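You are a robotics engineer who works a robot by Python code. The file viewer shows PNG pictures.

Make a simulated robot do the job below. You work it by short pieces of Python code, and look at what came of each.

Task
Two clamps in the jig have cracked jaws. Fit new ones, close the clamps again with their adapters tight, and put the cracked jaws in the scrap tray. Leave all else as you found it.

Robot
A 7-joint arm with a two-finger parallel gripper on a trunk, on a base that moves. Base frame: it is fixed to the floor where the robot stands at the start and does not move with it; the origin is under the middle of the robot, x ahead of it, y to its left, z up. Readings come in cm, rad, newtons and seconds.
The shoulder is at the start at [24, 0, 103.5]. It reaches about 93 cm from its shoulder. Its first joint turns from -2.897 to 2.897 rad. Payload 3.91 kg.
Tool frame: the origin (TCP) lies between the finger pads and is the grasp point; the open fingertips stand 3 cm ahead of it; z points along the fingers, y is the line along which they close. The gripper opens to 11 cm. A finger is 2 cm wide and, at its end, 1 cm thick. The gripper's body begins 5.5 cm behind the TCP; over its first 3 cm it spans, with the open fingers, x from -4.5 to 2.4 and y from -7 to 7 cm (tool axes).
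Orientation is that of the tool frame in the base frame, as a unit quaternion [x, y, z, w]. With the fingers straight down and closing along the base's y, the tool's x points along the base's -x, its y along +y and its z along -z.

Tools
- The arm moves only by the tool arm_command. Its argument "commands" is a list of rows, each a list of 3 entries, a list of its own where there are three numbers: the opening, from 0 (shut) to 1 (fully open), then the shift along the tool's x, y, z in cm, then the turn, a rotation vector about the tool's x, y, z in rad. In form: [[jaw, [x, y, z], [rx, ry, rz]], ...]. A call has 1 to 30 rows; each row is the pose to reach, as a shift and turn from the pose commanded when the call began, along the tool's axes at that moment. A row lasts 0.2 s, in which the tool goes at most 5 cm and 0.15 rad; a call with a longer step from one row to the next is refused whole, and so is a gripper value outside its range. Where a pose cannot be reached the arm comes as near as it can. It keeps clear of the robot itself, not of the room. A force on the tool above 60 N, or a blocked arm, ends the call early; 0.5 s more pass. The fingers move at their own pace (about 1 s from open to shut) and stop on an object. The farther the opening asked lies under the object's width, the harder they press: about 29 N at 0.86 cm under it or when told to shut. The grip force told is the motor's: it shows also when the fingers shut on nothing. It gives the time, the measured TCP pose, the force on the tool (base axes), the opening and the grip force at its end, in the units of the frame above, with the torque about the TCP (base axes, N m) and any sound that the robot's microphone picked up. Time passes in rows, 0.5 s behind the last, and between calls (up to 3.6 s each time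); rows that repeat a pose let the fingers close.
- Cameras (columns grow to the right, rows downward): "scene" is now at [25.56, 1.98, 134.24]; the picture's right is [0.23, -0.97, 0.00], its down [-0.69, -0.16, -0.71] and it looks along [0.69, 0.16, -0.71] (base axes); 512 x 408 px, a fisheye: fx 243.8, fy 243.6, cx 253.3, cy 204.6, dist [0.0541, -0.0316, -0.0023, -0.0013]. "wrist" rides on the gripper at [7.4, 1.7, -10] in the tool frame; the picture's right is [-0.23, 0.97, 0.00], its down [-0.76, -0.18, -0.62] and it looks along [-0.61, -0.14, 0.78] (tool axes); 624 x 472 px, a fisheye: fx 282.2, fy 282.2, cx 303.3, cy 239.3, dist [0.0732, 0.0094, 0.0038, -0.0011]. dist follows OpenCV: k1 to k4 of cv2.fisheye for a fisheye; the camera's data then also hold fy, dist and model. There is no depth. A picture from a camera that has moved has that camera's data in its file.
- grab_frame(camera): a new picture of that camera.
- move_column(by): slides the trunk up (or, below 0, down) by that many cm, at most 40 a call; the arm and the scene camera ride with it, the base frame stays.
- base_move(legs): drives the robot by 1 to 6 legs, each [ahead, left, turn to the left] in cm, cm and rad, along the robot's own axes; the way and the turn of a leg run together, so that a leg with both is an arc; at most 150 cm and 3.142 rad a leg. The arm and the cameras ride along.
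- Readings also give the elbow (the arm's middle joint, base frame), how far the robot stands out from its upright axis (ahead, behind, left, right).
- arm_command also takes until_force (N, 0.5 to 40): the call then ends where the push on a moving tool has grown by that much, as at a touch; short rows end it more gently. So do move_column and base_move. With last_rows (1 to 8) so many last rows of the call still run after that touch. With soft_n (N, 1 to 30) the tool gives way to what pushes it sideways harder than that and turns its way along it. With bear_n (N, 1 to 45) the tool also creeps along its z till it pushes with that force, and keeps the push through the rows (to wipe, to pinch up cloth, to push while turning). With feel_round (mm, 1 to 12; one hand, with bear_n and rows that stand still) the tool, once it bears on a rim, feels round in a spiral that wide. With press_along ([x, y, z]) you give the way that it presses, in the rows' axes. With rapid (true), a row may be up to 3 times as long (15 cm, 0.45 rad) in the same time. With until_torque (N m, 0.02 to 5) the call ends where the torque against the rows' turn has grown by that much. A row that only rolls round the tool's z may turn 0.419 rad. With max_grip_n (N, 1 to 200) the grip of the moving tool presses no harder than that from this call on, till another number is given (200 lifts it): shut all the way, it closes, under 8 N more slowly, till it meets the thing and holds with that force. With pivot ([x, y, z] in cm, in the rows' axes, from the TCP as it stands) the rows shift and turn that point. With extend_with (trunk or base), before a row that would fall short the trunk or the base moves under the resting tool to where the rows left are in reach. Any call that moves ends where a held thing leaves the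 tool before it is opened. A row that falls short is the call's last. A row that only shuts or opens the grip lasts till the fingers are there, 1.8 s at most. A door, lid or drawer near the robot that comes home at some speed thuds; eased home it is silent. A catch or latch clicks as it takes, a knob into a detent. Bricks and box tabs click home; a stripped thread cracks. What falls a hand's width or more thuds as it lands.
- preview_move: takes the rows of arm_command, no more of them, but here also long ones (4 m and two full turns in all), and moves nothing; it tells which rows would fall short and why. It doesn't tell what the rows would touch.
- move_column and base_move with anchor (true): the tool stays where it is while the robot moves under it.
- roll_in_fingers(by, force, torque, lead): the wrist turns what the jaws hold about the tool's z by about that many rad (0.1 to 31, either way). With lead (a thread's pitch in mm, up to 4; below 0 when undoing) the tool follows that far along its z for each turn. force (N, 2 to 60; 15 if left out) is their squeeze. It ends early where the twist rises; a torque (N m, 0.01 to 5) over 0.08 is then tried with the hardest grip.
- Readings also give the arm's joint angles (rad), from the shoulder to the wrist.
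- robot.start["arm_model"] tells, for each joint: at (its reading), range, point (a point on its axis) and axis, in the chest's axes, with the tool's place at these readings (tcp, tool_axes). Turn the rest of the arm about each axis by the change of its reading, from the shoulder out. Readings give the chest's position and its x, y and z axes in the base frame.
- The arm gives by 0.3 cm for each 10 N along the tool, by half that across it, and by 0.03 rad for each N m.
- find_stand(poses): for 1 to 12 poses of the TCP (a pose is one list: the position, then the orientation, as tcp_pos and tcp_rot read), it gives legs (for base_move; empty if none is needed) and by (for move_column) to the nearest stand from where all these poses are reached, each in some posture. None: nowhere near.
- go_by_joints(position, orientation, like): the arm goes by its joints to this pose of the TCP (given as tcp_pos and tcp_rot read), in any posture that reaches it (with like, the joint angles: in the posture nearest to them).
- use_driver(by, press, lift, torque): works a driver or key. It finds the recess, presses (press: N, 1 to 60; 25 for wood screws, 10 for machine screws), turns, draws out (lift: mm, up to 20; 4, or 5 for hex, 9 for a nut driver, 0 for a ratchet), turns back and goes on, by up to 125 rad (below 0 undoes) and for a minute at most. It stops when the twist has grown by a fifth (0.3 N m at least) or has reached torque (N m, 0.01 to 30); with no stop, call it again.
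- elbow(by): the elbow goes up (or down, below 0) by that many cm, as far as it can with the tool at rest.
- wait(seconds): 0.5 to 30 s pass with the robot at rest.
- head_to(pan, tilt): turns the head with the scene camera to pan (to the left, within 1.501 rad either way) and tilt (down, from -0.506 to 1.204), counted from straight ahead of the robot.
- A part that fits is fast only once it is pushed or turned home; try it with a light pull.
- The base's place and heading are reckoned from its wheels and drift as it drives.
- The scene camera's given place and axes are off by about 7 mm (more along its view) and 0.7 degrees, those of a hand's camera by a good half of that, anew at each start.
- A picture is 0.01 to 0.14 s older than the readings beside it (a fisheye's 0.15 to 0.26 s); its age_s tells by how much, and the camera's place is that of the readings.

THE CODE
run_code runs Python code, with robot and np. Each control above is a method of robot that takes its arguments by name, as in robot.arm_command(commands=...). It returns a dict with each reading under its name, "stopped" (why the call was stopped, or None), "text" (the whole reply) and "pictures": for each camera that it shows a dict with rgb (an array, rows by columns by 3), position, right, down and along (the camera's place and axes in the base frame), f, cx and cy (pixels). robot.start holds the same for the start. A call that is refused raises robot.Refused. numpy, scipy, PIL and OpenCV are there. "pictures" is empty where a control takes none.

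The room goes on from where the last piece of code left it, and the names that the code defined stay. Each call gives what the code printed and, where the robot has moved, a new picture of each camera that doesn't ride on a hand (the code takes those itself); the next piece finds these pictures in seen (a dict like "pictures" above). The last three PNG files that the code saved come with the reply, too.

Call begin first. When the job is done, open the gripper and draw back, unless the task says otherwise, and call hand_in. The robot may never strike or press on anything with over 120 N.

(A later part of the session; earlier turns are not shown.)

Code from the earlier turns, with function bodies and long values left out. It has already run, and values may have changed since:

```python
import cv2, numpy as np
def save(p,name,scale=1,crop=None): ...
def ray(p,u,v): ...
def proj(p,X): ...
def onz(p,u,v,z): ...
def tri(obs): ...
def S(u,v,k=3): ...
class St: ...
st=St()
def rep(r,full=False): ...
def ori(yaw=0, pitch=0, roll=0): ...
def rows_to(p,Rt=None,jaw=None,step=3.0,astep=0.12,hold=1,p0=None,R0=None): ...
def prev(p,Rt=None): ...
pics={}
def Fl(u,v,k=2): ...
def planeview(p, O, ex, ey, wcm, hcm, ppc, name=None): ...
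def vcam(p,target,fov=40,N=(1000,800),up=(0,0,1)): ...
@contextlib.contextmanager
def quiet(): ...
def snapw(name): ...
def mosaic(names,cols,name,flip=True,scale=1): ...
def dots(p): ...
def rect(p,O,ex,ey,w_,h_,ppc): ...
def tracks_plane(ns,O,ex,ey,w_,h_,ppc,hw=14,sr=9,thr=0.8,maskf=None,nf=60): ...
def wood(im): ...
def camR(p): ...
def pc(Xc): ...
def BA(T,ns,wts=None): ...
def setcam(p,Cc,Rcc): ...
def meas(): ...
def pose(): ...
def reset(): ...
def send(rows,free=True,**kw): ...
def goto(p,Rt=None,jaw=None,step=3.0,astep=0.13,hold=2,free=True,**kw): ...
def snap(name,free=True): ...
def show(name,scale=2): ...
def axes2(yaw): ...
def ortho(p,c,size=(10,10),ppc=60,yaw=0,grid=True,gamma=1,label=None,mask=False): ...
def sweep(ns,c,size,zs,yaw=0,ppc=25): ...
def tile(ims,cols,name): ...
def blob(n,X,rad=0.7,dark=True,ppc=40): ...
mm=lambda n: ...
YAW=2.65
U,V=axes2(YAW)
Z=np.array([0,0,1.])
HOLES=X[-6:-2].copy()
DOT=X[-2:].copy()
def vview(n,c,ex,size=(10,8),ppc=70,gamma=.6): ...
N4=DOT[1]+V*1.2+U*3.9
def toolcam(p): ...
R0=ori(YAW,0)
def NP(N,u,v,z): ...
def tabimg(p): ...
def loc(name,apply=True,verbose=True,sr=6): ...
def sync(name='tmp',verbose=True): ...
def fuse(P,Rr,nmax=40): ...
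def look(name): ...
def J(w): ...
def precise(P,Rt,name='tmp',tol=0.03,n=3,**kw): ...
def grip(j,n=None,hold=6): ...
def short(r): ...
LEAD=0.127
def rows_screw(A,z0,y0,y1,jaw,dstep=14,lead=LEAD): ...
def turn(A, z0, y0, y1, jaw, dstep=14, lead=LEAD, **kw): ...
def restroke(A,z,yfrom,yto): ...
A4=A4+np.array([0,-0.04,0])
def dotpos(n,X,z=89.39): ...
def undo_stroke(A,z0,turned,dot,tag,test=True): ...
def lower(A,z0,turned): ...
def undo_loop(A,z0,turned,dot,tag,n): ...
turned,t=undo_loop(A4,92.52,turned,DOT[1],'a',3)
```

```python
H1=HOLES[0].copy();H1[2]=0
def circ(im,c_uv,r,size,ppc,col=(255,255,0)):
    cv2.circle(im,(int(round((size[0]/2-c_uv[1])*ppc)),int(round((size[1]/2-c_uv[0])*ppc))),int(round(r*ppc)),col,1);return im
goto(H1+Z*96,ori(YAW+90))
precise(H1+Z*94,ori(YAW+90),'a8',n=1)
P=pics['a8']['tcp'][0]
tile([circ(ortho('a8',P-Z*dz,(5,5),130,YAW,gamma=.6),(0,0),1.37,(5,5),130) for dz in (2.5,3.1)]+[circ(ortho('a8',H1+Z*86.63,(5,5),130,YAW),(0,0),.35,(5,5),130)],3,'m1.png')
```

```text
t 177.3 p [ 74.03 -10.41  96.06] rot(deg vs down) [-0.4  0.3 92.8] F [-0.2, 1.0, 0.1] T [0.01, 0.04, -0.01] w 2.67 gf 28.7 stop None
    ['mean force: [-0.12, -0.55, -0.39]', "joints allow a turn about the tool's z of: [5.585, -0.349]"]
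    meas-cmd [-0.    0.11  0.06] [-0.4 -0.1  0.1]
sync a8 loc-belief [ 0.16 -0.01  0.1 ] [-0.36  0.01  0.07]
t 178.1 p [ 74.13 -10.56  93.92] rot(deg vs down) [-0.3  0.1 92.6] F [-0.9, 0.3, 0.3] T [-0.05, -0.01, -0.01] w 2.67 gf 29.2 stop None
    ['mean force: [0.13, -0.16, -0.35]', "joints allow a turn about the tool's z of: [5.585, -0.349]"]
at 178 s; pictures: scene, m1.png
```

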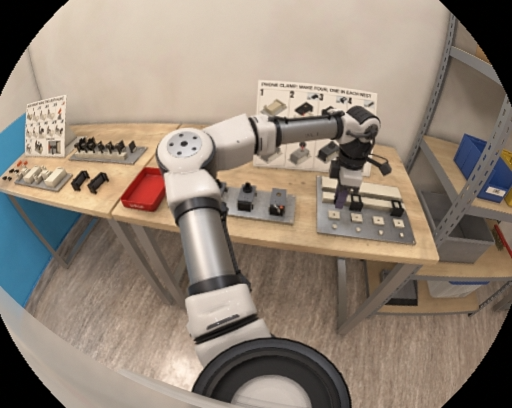

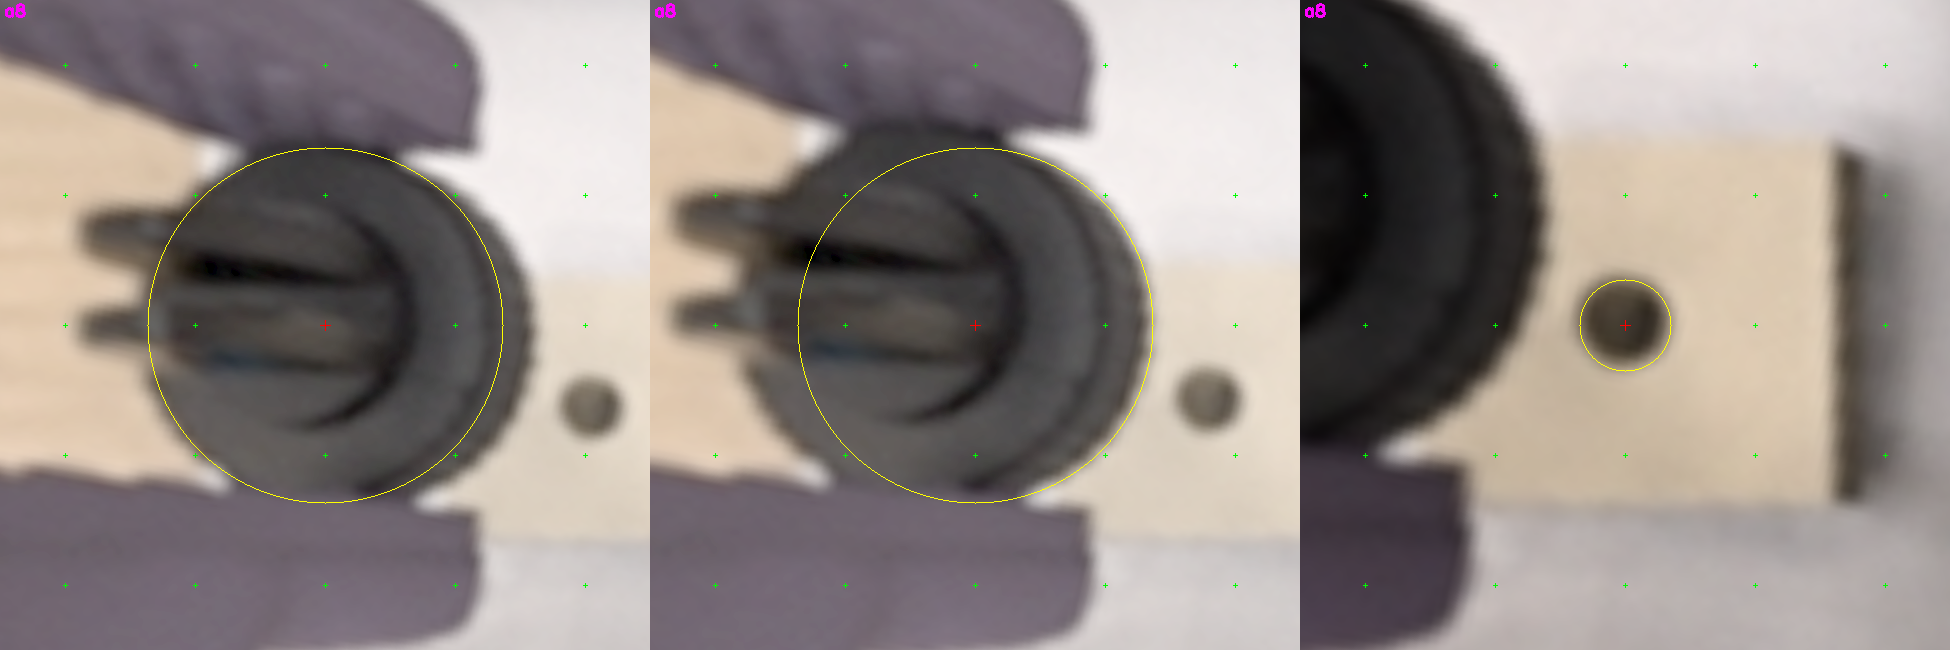

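```python
R90=ori(YAW+90)
precise(H1-V*.02+Z*90.75,R90,'a9',n=3,tol=.04,step=1)
r=goto(H1-V*.02+Z*89.62,R90,step=.05,hold=2,until_force=2.5,free=False)
look('a10');save(vcam(pics['a10'],H1+Z*87,45,(900,700))['rgb'],'m1.png')
```

```text
sync a9 loc-belief [-0.02  0.03 -0.1 ] [0.15 0.06 0.09]
sync a9 loc-belief [-0.02  0.03  0.03] [0.25 0.11 0.06]
sync a9 loc-belief [ 0.   -0.05  0.02] [-0.28 -0.02  0.08]
t 181.4 p [ 74.05 -10.61  90.77] rot(deg vs down) [-0.3 -0.  92.8] F [0.2, 0.0, -0.8] T [0.02, -0.03, -0.03] w 2.67 gf 28.8 stop None
    ['mean force: [0.32, -0.15, 0.14]', "joints allow a turn about the tool's z of: [5.585, -0.349]"]
t 187.0 p [ 74.04 -10.49  89.74] rot(deg vs down) [-0.3 -0.  92.8] F [-0.2, 0.1, 0.9] T [-0.01, 0.0, -0.02] w 2.67 gf 29.1 stop stopped in row 25: the force on the tool changed by as much as was asked; the commanded pose now lies on the row's line, as far along as the tool got
    ["joints allow a turn about the tool's z of: [5.585, -0.349]", "stopped in row 25: the force on the tool changed by as much as was asked; the commanded pose now lies on the row's line, as far along as the tool got"]
    meas-cmd [0.01 0.05 0.12] [-0.2 -0.2  0.1]
    (reset)
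loc a10 12 dP [ 0.03  0.01 -0.02] dR [-0.07  0.12 -0.08] sd [0.025 0.017 0.03 ] P [ 74.04 -10.44  89.73] rot [-0.23  0.17 92.67]
at 187 s; pictures: scene, m1.png
```

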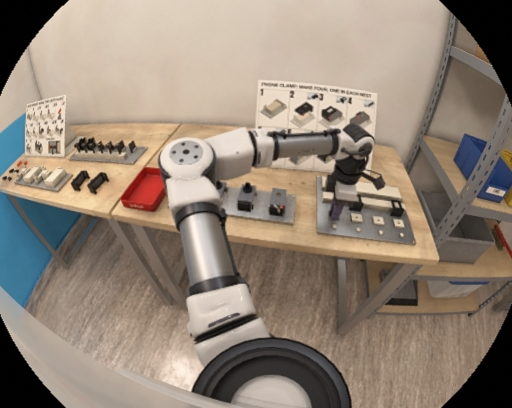

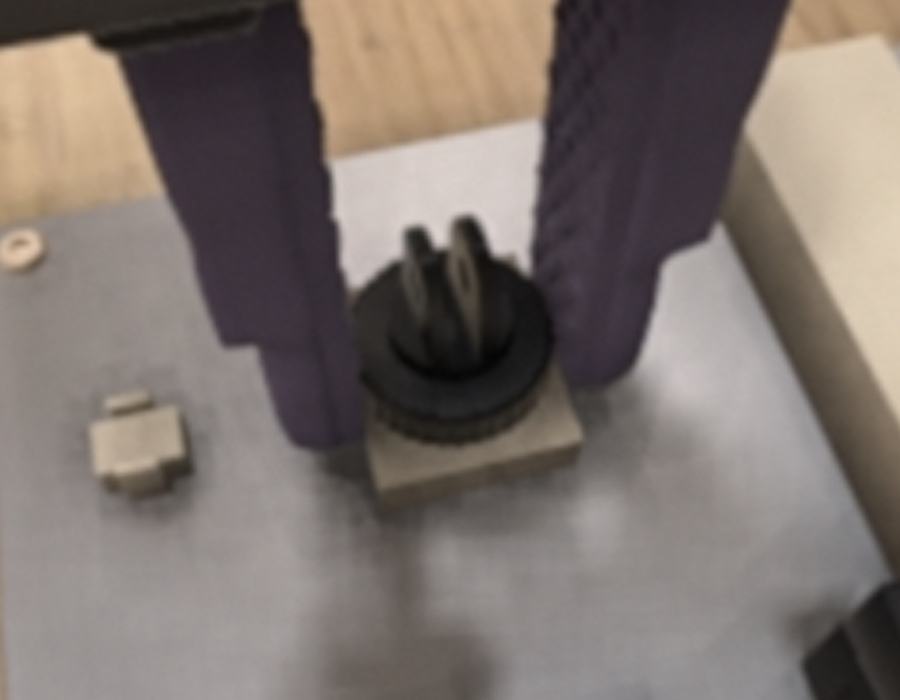

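```python
grip(J(4.0),hold=4)
with quiet():
    goto(H1+Z*97,R90,step=1.2)
    goto(NP(N4,0,-3,98),ori(YAW+45),jaw=J(5.6))
    goto(NP(N4,2.5,0,96),R0,hold=3)
sync('k0')
precise(NP(N4,-.2,0.02,93.5),R0,'k1',n=1)
tile([ortho(n,N4+Z*89.39,(9,11),70,YAW,gamma=.7) for n in ['k0','k1']],2,'m1.png');show('k0')
```

```text
t 188.4 p [ 74.04 -10.49  89.74] rot(deg vs down) [-0.3 -0.  92.8] F [0.0, 0.2, 0.1] T [0.02, -0.01, 0.0] w 3.96 gf 0.1 stop None
    ['mean force: [0.11, -0.24, -0.05]', "joints allow a turn about the tool's z of: [5.585, -0.349]"]
    meas-cmd [0. 0. 0.] [0. 0. 0.]
sync k0 loc-belief [0.03 0.02 0.01] [-0.1   0.14 -0.04]
sync k1 loc-belief [0.09 0.08 0.06] [-0.04  0.09  0.11]
t 195.4 p [74.54  5.89 93.51] rot(deg vs down) [-0.1  0.1  2.7] F [-0.2, 0.6, -0.4] T [0.01, -0.02, -0.02] w 5.55 gf 0.0 stop None
    ['mean force: [0.0, 0.26, -0.51]', "joints allow a turn about the tool's z of: [3.665, -2.269]"]
at 195 s; pictures: scene, m1.png, k0.png
```

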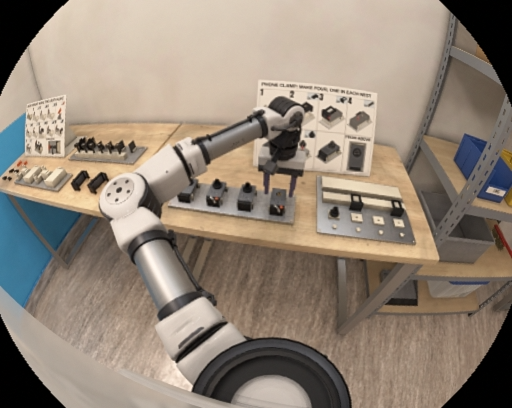

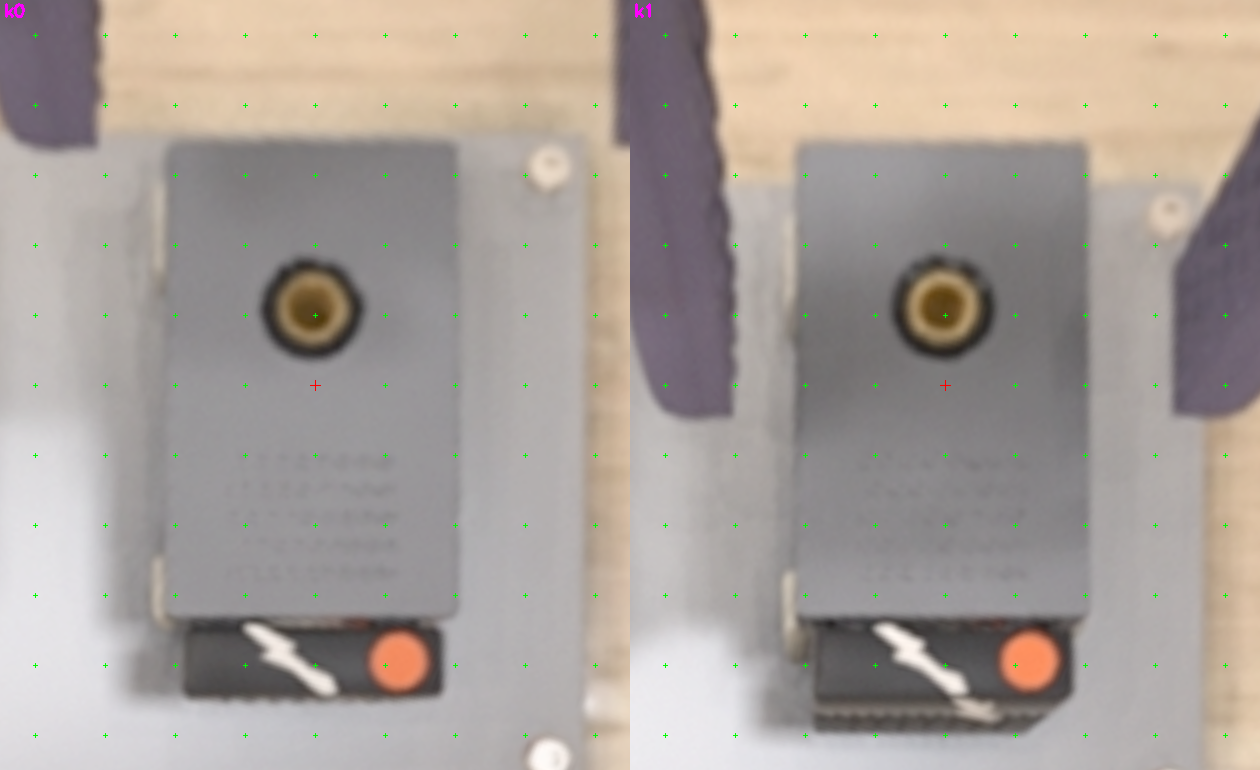

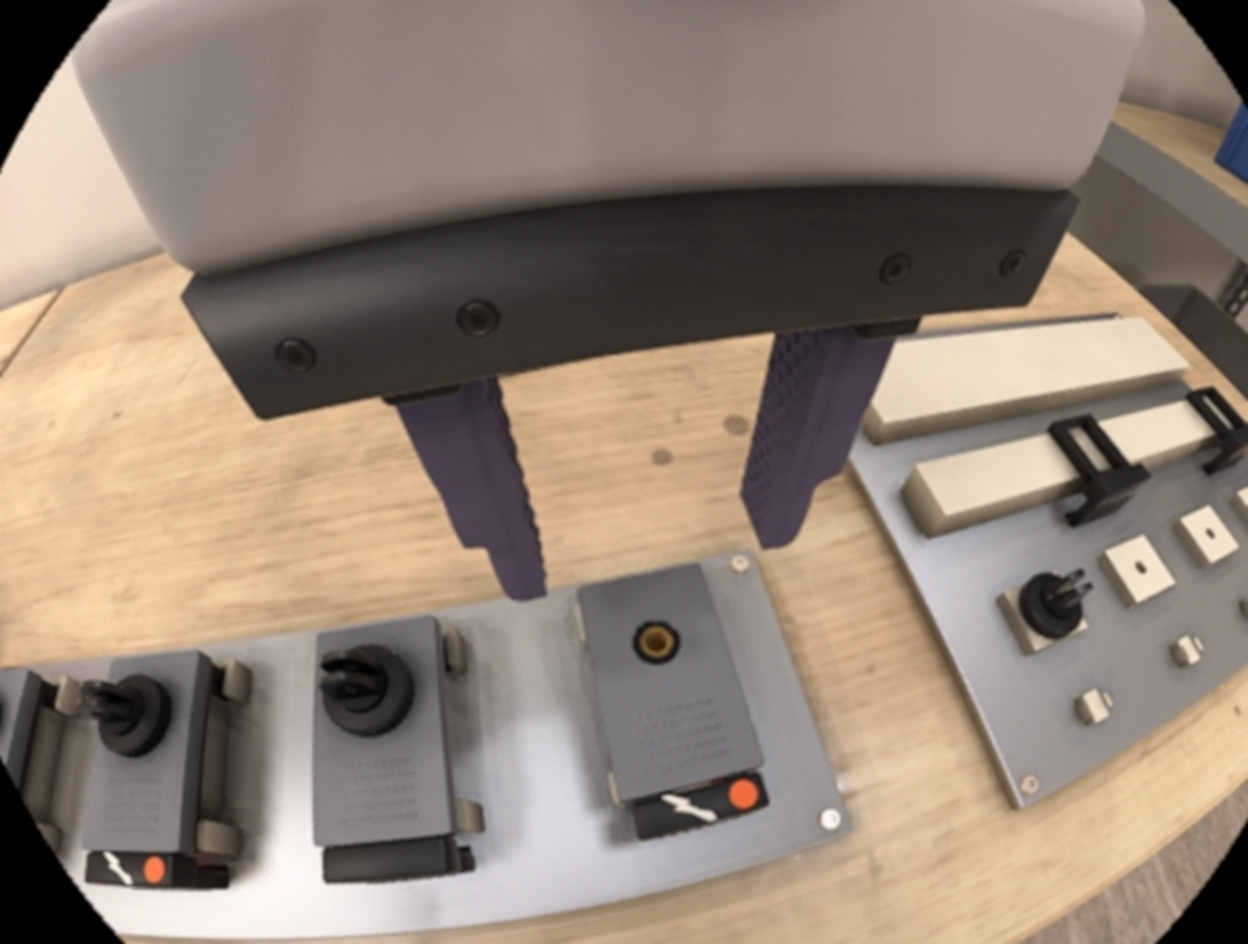

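```python
precise(NP(N4,0,0.03,91.72),R0,'k2',n=2,step=.6,tol=.05)
grip(0,12)
look('k3')
goto(pose()[0]+Z*0.5,step=.1,free=False)
look('k4')
goto(pose()[0]+Z*2.0,step=.3,free=False)
look('k5')
tile([vcam(pics[n],N4+Z*89,45,(800,700))['rgb'] for n in ['k3','k5']],2,'m1.png')
```

```text
sync k2 loc-belief [-0.   -0.02  0.01] [-0.07  0.14  0.11]
sync k2 loc-belief [-0.09 -0.06 -0.05] [ 0.05 -0.36 -0.38]
t 197.8 p [74.37  5.78 91.68] rot(deg vs down) [ 0.  -0.5  2.2] F [1.0, -0.3, -0.3] T [-0.02, -0.03, 0.0] w 5.55 gf 0.1 stop None
    ['mean force: [-0.15, 0.17, -0.07]', "joints allow a turn about the tool's z of: [3.665, -2.269]"]
t 200.2 p [74.37  5.78 91.68] rot(deg vs down) [ 0.  -0.5  2.2] F [-0.6, 0.2, 0.4] T [-0.03, -0.02, -0.02] w 4.16 gf 10.9 stop None
    ['mean force: [0.06, 0.03, -0.22]', "joints allow a turn about the tool's z of: [3.665, -2.269]"]
    meas-cmd [-0.05 -0.    0.01] [-0.  -0.1 -0.1]
loc k3 107 dP [ 0.03 -0.1  -0.02] dR [ 0.04  0.08 -0.  ] sd [0.008 0.007 0.007] P [74.41  5.78 91.68] rot [ 0.05 -0.34  2.26]
t 201.9 p [74.45  5.83 92.13] rot(deg vs down) [ 0.  -0.5  2.2] F [-0.4, 0.9, -0.7] T [0.0, -0.02, 0.0] w 4.16 gf 11.2 stop None
    ['mean force: [-0.13, 0.2, 0.28]', "joints allow a turn about the tool's z of: [3.665, -2.269]"]
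    meas-cmd [ 0.03  0.05 -0.04] [-0.  -0.1 -0.1]
loc k4 109 dP [-0.12 -0.01  0.02] dR [ 0.02  0.04 -0.01] sd [0.008 0.007 0.007] P [74.38  5.85 92.12] rot [ 0.05 -0.34  2.25]
t 203.8 p [74.56  5.8  94.04] rot(deg vs down) [ 0.  -0.5  2.2] F [0.2, -0.3, -0.1] T [-0.02, 0.02, -0.03] w 4.16 gf 11.2 stop None
    ['mean force: [-0.15, -0.22, -0.17]', "joints allow a turn about the tool's z of: [3.665, -2.269]"]
    meas-cmd [ 0.14  0.02 -0.13] [-0.  -0.1 -0.1]
loc k5 145 dP [-0.09 -0.04  0.03] dR [-0.07  0.08 -0.02] sd [0.009 0.007 0.007] P [74.44  5.81 94.12] rot [-0.   -0.37  2.25]
at 204 s; pictures: scene, m1.png
```

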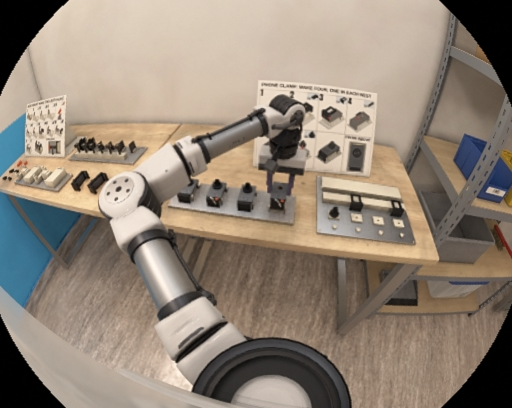

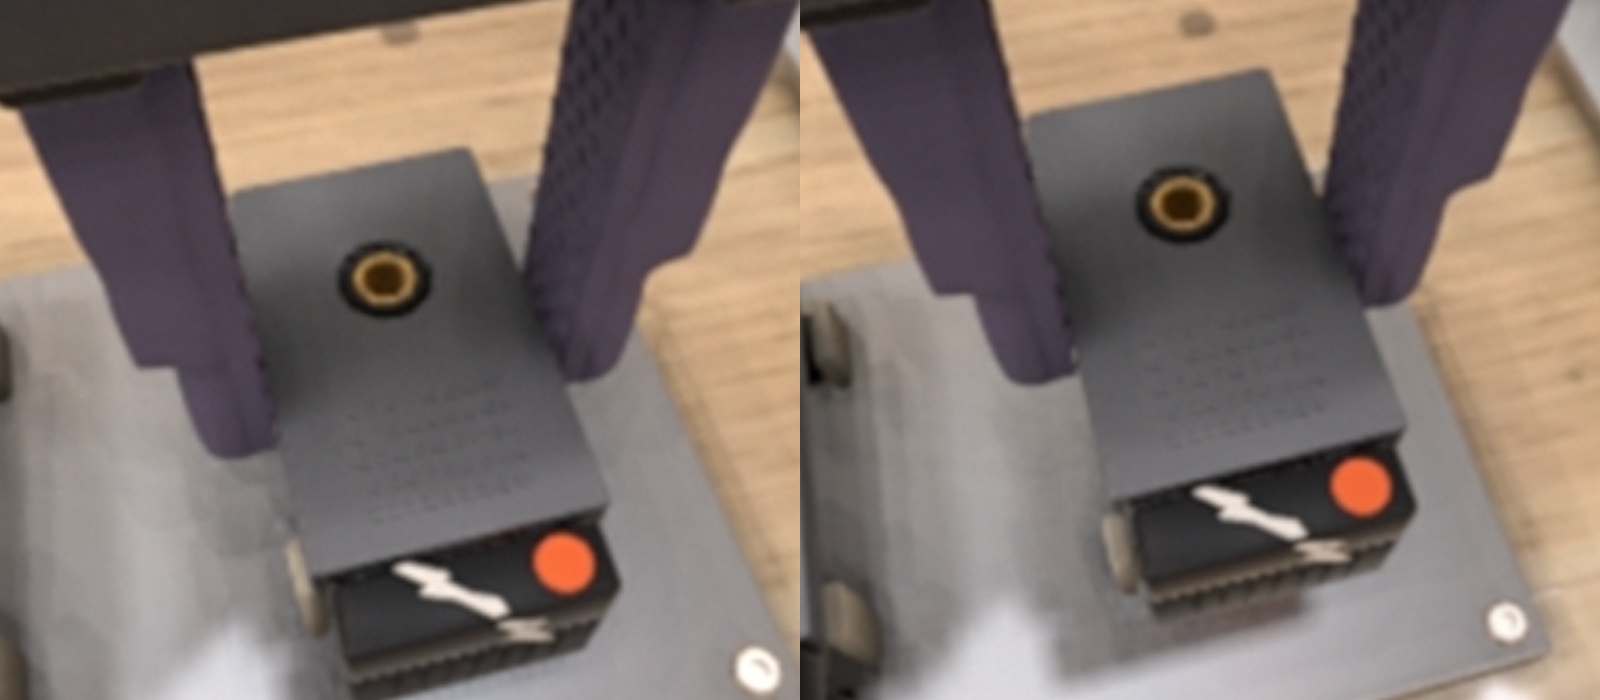

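```python
def gam(im,g=.6): return (255*(np.asarray(im)/255.)**g).astype(np.uint8)
def rawcrop(n,box=(190,40,400,270),k=3):
    return gam(cv2.resize(np.asarray(pics[n]['rgb']).astype(np.uint8)[box[1]:box[3],box[0]:box[2]][::-1,::-1],None,fx=k,fy=k,interpolation=cv2.INTER_CUBIC))
tile([rawcrop(n) for n in ['k3','k4','k5']],3,'m1.png')
sc=robot.grab_frame(camera='scene')['pictures']['scene'];save(sc,'m2.png',8,(225,165,315,235))
r=rep(robot.wait(seconds=3))
```

```text
t 206.8 p [74.55  5.8  94.02] rot(deg vs down) [ 0.  -0.5  2.2] F [0.3, -0.5, 0.1] T [0.0, -0.01, -0.01] w 4.16 gf 11.1 stop None
    ['mean force: [-0.05, -0.02, -0.44]']
at 207 s; pictures: scene, m1.png, m2.png
```

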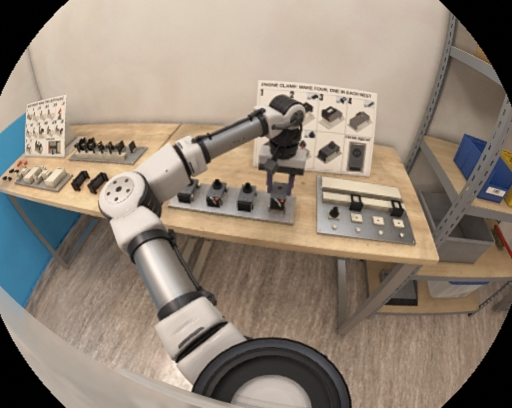

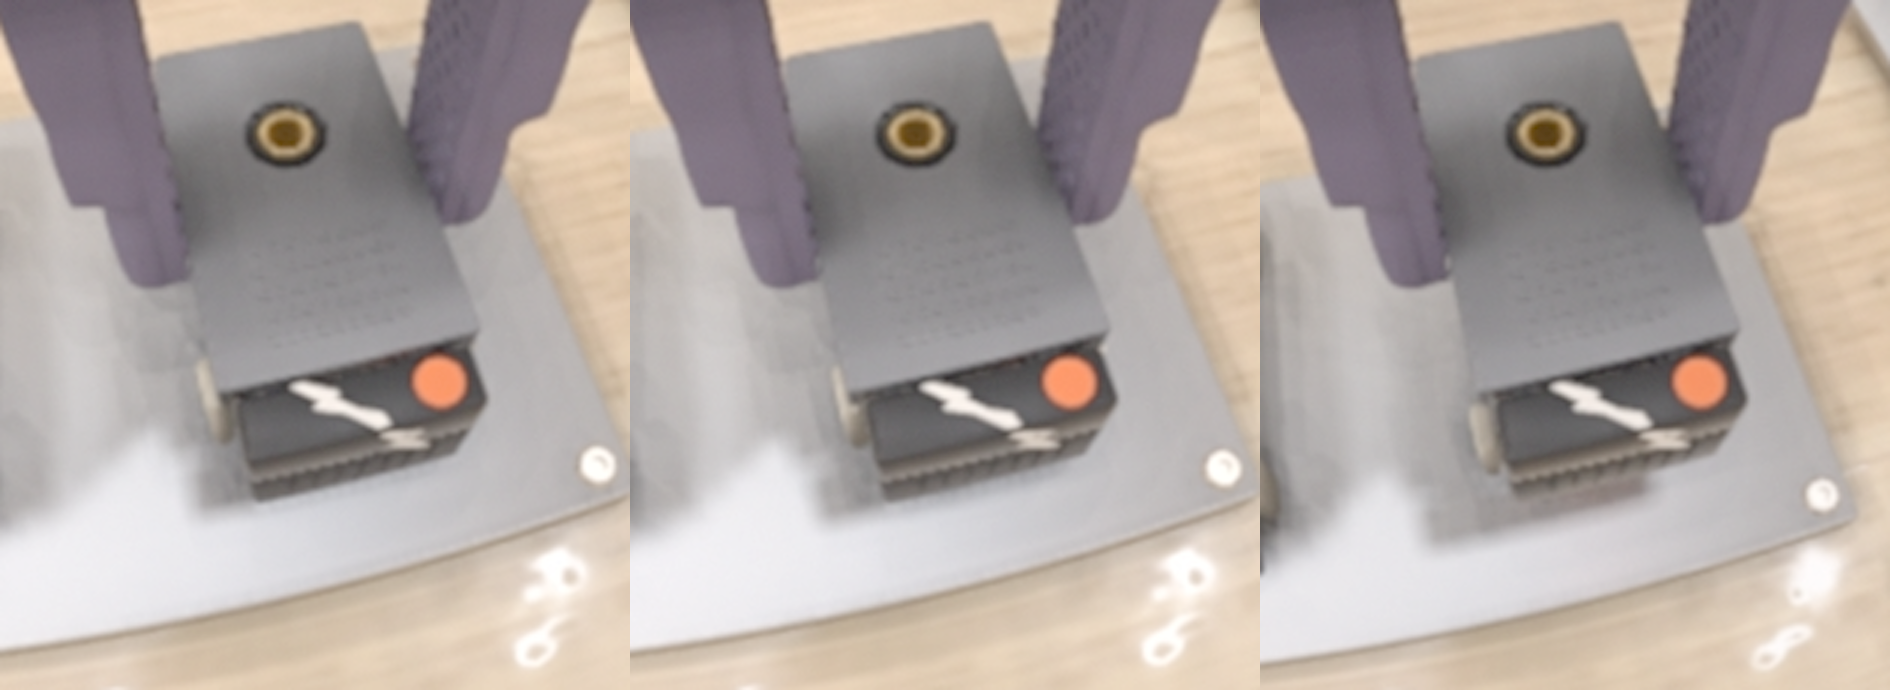

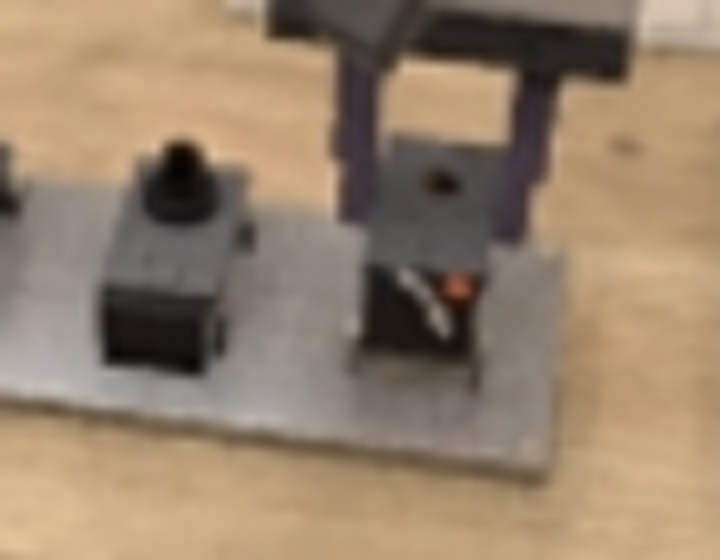

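```python
Pk,Rk=pose()
r=goto(Pk-Z*2.2,step=.1,hold=2,until_force=2.5,free=False)
look('k6')
r=grip(0,3,hold=8)
look('k7')
tile([rawcrop(n) for n in ['k3','k6','k7']],3,'m1.png')
```

```text
t 211.0 p [74.5   5.68 92.63] rot(deg vs down) [ 0.  -0.3  2.2] F [-0.1, 0.7, -0.3] T [0.0, -0.02, 0.02] w 4.16 gf 11.1 stop stopped in row 19: the force on the tool changed by as much as was asked; the commanded pose now lies on the row's line, as far along as the tool got
    ["joints allow a turn about the tool's z of: [3.665, -2.269]", "stopped in row 19: the force on the tool changed by as much as was asked; the commanded pose now lies on the row's line, as far along as the tool got"]
    meas-cmd [ 0.08 -0.1   0.66] [-0.   0.  -0.1]
    (reset)
loc k6 120 dP [-0.05  0.04 -0.01] dR [ 0.01  0.02 -0.  ] sd [0.009 0.007 0.007] P [74.41  5.79 92.61] rot [ 0.03 -0.32  2.25]
t 212.7 p [74.5   5.68 92.62] rot(deg vs down) [ 0.  -0.3  2.2] F [-0.9, 0.1, -0.1] T [0.03, 0.03, -0.01] w 4.21 gf 4.3 stop None
    ['mean force: [-0.06, -0.09, -0.26]', "joints allow a turn about the tool's z of: [3.665, -2.269]"]
    meas-cmd [ 0.    0.   -0.01] [0. 0. 0.]
loc k7 120 dP [-0.04  0.04  0.  ] dR [ 0.01  0.02 -0.02] sd [0.008 0.007 0.007] P [74.42  5.79 92.6 ] rot [ 0.03 -0.31  2.24]
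at 213 s; pictures: scene, m1.png
```

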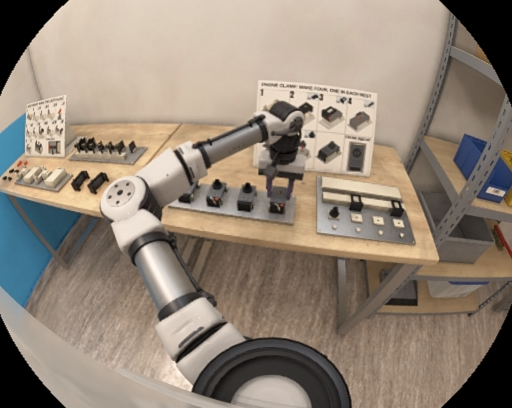

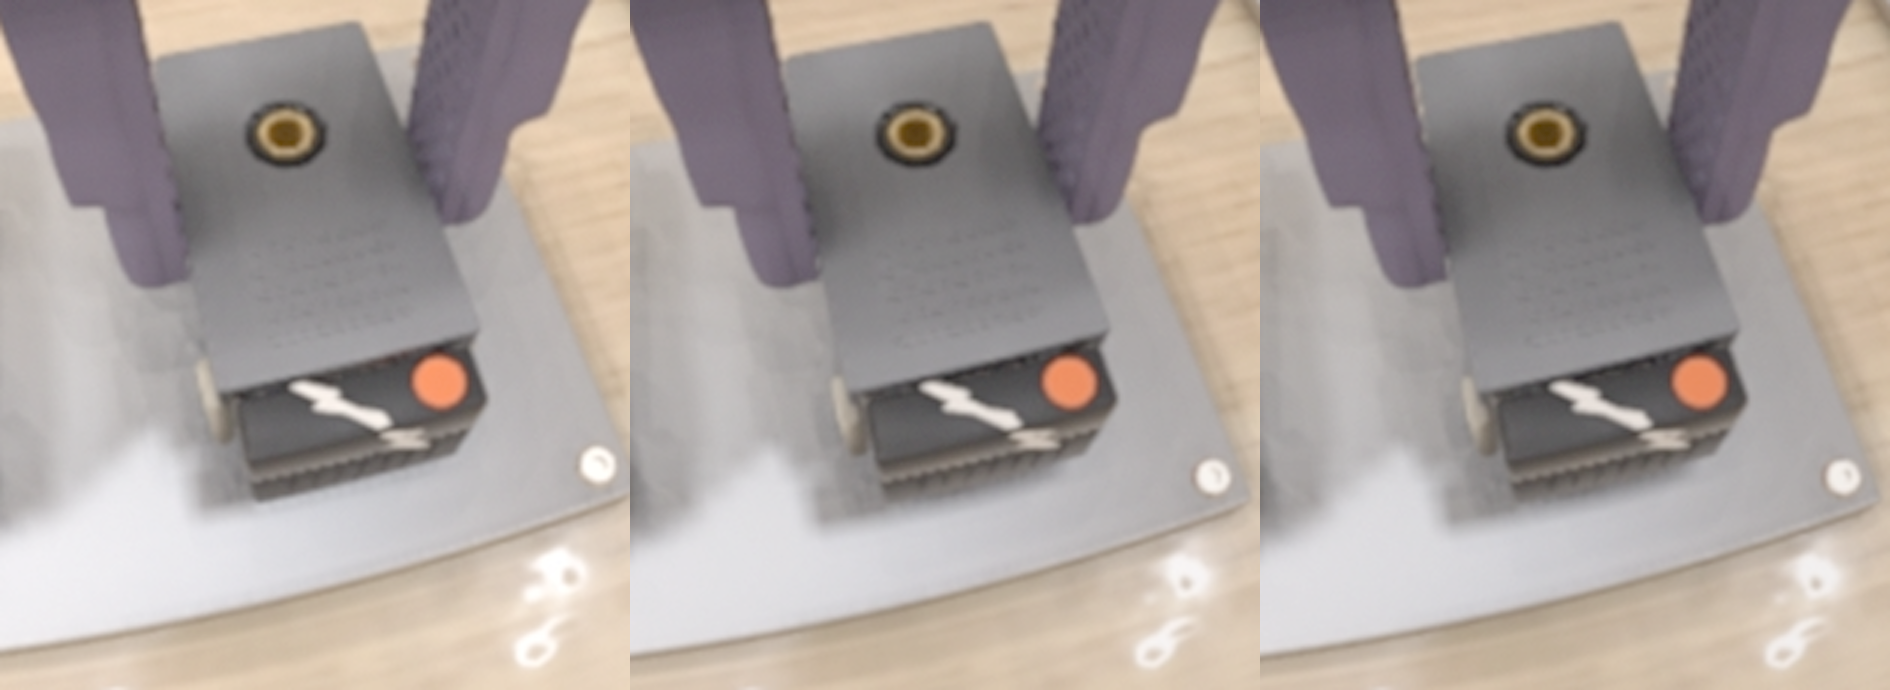

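```python
with quiet():
    grip(0,12,hold=4)
    goto(pose()[0]+Z*0.3,step=.1,free=False)
sync('k8')
precise(np.array([74.40,5.85,92.9]),ori(2.5,0.25),'k8',n=2,step=.1)
r=goto(np.array([74.40,5.85,91.6]),step=.07,hold=2,until_force=3,free=False)
look('k9')
```

```text
sync k8 loc-belief [0.02 0.13 0.08] [0.02 0.05 0.08]
sync k8 loc-belief [-0.04 -0.08 -0.03] [ 0.04 -0.06  0.22]
sync k8 loc-belief [-0.05  0.    0.06] [ 0.05 -0.08  0.22]
t 216.9 p [74.3   5.81 92.85] rot(deg vs down) [ 0.  -0.3  2.6] F [0.6, -0.1, -0.8] T [-0.01, -0.01, 0.01] w 4.2 gf 10.6 stop None
    ['mean force: [0.02, 0.19, -0.31]', "joints allow a turn about the tool's z of: [3.665, -2.269]"]
t 219.2 p [74.29  5.83 92.44] rot(deg vs down) [-0.1 -0.2  2.5] F [0.3, -0.9, -1.0] T [-0.12, 0.04, -0.07] w 4.2 gf 11.3 stop stopped in row 9: the force on the tool changed by as much as was asked; the commanded pose now lies on the row's line, as far along as the tool got
    ["joints allow a turn about the tool's z of: [3.665, -2.269]", "stopped in row 9: the force on the tool changed by as much as was asked; the commanded pose now lies on the row's line, as far along as the tool got"]
    meas-cmd [-0.11 -0.02  0.84] [-0.2  0.1 -0.2]
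    (reset)
loc k9 113 dP [-0.01  0.01 -0.01] dR [ 0.01 -0.01  0.04] sd [0.009 0.008 0.007] P [74.37  5.86 92.48] rot [-0.1  -0.27  2.65]
at 219 s; pictures: scene
```

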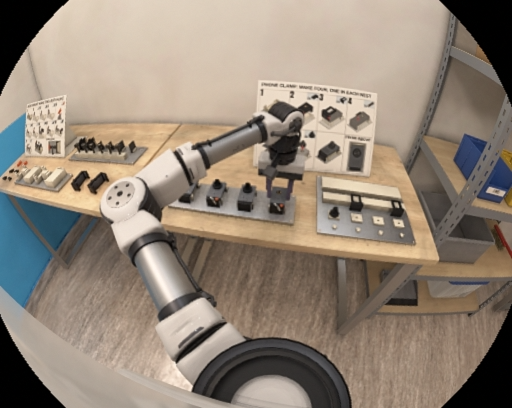

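```python
def feel(n=3,sec=.5):
    Fs=[];Ts=[]
    for i in range(n):
        r=robot.wait(seconds=sec);st.r=r;Fs.append(r['mean force']);Ts.append(r['torque'])
    return np.mean(Fs,0).round(2),np.mean(Ts,0).round(3)
print(feel())
sync('k9')
with quiet(): r=goto(np.array([74.39,5.82,92.48]),ori(2.35,0.3),hold=3,free=False)
print(feel());look('k10')
with quiet(): r=goto(np.array([74.39,5.82,92.3]),ori(2.35,0.3),hold=3,step=.06,free=False)
print(feel());look('k10')
```

```text
(array([ 0.42, -2.25, -0.48]), array([-0.127, -0.01 , -0.08 ]))
sync k9 loc-belief [0.07 0.04 0.05] [-0.05 -0.12  0.04]
(array([ 0.1 , -0.84, -0.26]), array([-0.027, -0.007, -0.037]))
loc k10 114 dP [ 0.02 -0.01  0.07] dR [-0.06  0.07  0.06] sd [0.008 0.008 0.007] P [74.36  5.83 92.47] rot [ 0.25 -0.27  2.5 ]
(array([ 0.68, -2.57,  0.06]), array([-0.12, -0.04, -0.1 ]))
loc k10 112 dP [-0.08 -0.02  0.03] dR [-0.03  0.05 -0.01] sd [0.008 0.008 0.007] P [74.34  5.86 92.37] rot [ 0.09 -0.3   2.39]
at 226 s; pictures: scene
```

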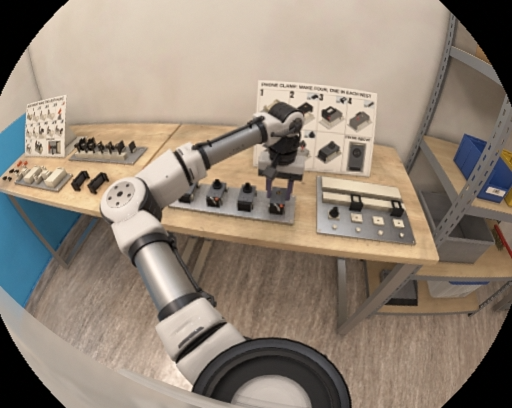

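```python
with quiet(): r=goto(np.array([74.41,5.77,92.2]),ori(2.25,0.3),hold=3,step=.06,free=False)
print(feel(2))
r=goto(np.array([74.41,5.77,91.85]),step=.07,hold=2,until_force=4,free=False)
print(feel(2));look('k11')
```

```text
(array([ 0.3 , -0.36, -0.27]), array([-0.03 ,  0.   , -0.015]))
t 230.0 p [74.33  5.79 91.97] rot(deg vs down) [ 0.3 -0.2  2.1] F [0.4, -0.2, -0.5] T [0.01, 0.01, 0.0] w 4.2 gf 10.5 stop None
    ['mean force: [-0.04, -0.14, -0.4]', "joints allow a turn about the tool's z of: [3.665, -2.269]"]
    meas-cmd [-0.08  0.02  0.12] [ 0.3  0.1 -0.2]
(array([ 0.02, -0.09, -0.52]), array([ 0.005,  0.005, -0.005]))
loc k11 111 dP [ 0.09  0.04 -0.05] dR [-0.02 -0.03 -0.05] sd [0.008 0.007 0.007] P [74.4   5.85 91.93] rot [ 0.29 -0.27  2.02]
at 231 s; pictures: scene
```

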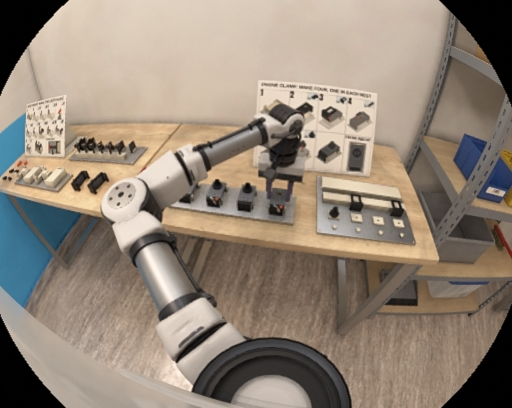

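```python
def brass(p):
    im=np.asarray(p['rgb']).astype(np.uint8);hsv=cv2.cvtColor(im,cv2.COLOR_RGB2HSV)
    m=((hsv[...,0]>=12)&(hsv[...,0]<=30)&(hsv[...,1]>90)).astype(np.uint8);m[:205]=0;m[245:]=0;m[:,:285]=0;m[:,325:]=0
    return np.argwhere(m)[:,::-1].mean(0).round(2),m.sum()
for n in ['k2','k3','k4','k5','k6','k7','k8','k9','k10','k11']:
    print(n,brass(pics[n]),[c for c,a in dots(pics[n]) if a>150])
def sharp(im,s=4,a=1.2):
    b=cv2.GaussianBlur(im,(0,0),s);return np.clip(im.astype(float)*(1+a)-b*a,0,255).astype(np.uint8)
def vc(n,u,v,tgt0,fov,g=.6):
    v0=vcam(pics[n],tgt0,70,(1400,800));o,d=ray(pics[n],*v0['uv'][v,u]);return gam(sharp(vcam(pics[n],o+d*20,fov,(700,700))['rgb'],7),g)
tile([vc('b2',690,330,[101.5,2,103],20,.5),vc('b5',535,390,[95.5,8,92],22,.7),vc('b3',900,350,[101.5,-12,103],20,.8),vc('b5',675,140,[95.5,8,92],9,.8)],2,'m1.png')
```

```text
k2 (array([305.23, 224.45]), np.uint64(308)) [array([252.9 , 141.99])]
k3 (array([304.01, 224.66]), np.uint64(309)) [array([252.92, 142.02])]
k4 (array([303.92, 224.69]), np.uint64(300)) [array([252.91, 141.95])]
k5 (array([303.84, 224.68]), np.uint64(306)) [array([252.93, 141.87])]
k6 (array([304.02, 224.72]), np.uint64(309)) [array([252.9 , 141.98])]
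k7 (array([303.87, 224.71]), np.uint64(309)) [array([252.95, 142.05])]
k8 (array([303.87, 224.67]), np.uint64(305)) [array([252.92, 141.93])]
k9 (array([303.72, 224.82]), np.uint64(307)) [array([253.01, 141.96])]
k10 (array([303.69, 224.71]), np.uint64(310)) [array([252.97, 141.91])]
k11 (array([303.89, 224.74]), np.uint64(304)) [array([252.94, 141.78])]
at 231 s; pictures: m1.png
```

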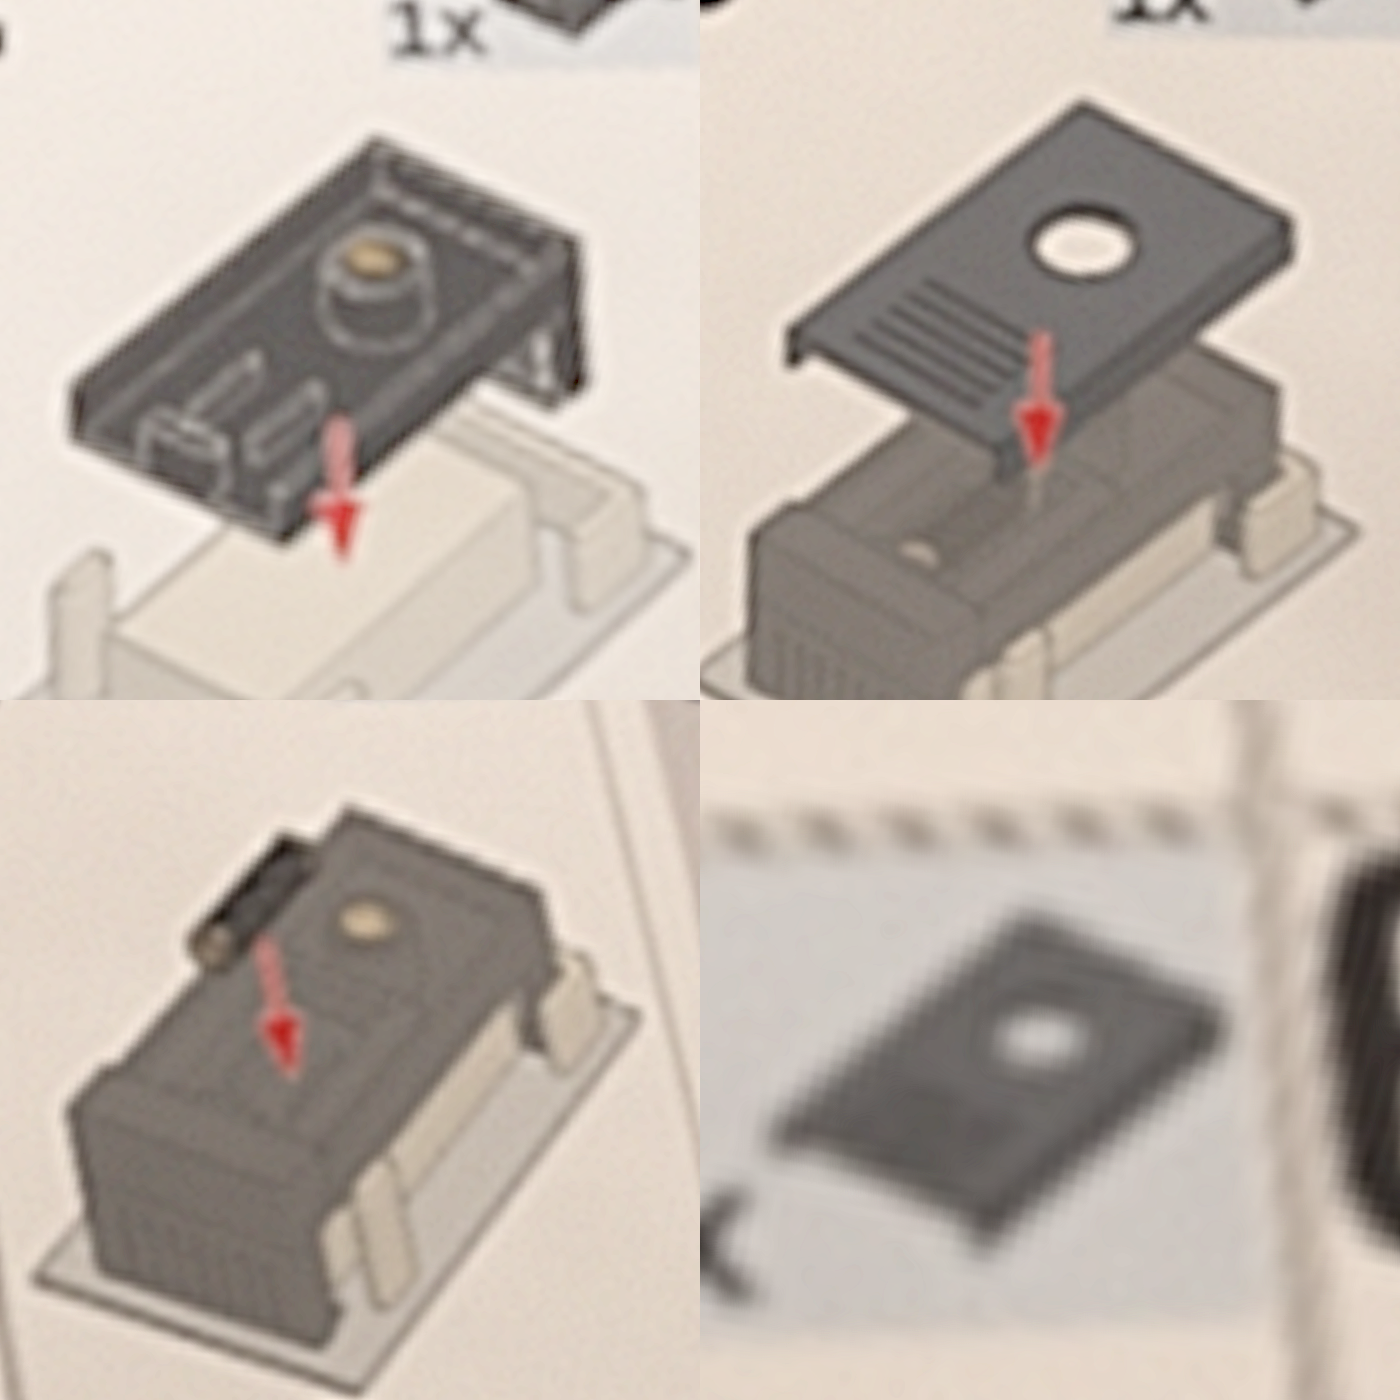

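```python
r=goto(pose()[0]-Z*0.45,step=.05,hold=2,until_force=4,free=False)
print(feel(2));look('k12')
grip(J(5.4),hold=4)
with quiet(): goto(NP(N4,0,0.03,92.6),R0,step=.5)
sync('k13')
tile([ortho(n,N4+Z*89.39,(9,11),70,YAW,gamma=.7) for n in ['k1','k13']],2,'m1.png')
ims=[ortho(n,N4+Z*89.39-U*2.5,(6,5),70,YAW,gamma=.7) for n in ['a2','a3','a5a','a5b','a900a','a900b','a1080a','a1080b','a1260a','a1260b','a6','a7']]
tile(ims,4,'m2.png')
```

```text
t 233.7 p [74.47  5.76 91.71] rot(deg vs down) [ 0.2 -0.2  2.1] F [-0.3, -0.3, 1.3] T [-0.02, -0.03, -0.01] w 4.2 gf 10.7 stop stopped in row 11: the force on the tool changed by as much as was asked; the commanded pose now lies on the row's line, as far along as the tool got
    ["joints allow a turn about the tool's z of: [3.665, -2.269]", "stopped in row 11: the force on the tool changed by as much as was asked; the commanded pose now lies on the row's line, as far along as the tool got"]
    meas-cmd [ 0.06 -0.01  0.31] [ 0.2  0.1 -0.2]
    (reset)
(array([0.1, 0.3, 0.3]), array([-0.005, -0.025, -0.005]))
loc k12 107 dP [-0.05  0.04 -0.05] dR [-0.05 -0.05 -0.02] sd [0.008 0.007 0.007] P [74.38  5.81 91.68] rot [ 0.25 -0.3   2.02]
t 235.8 p [74.47  5.76 91.71] rot(deg vs down) [ 0.3 -0.2  2.1] F [0.5, 0.1, 0.3] T [0.0, -0.04, 0.01] w 5.37 gf 0.1 stop None
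    ['mean force: [-0.08, 0.19, -0.14]', "joints allow a turn about the tool's z of: [3.665, -2.269]"]
    meas-cmd [0. 0. 0.] [0.1 0.  0. ]
sync k13 loc-belief [-0.02  0.06 -0.03] [ 0.13 -0.12 -0.01]
at 237 s; pictures: scene, m1.png, m2.png
```

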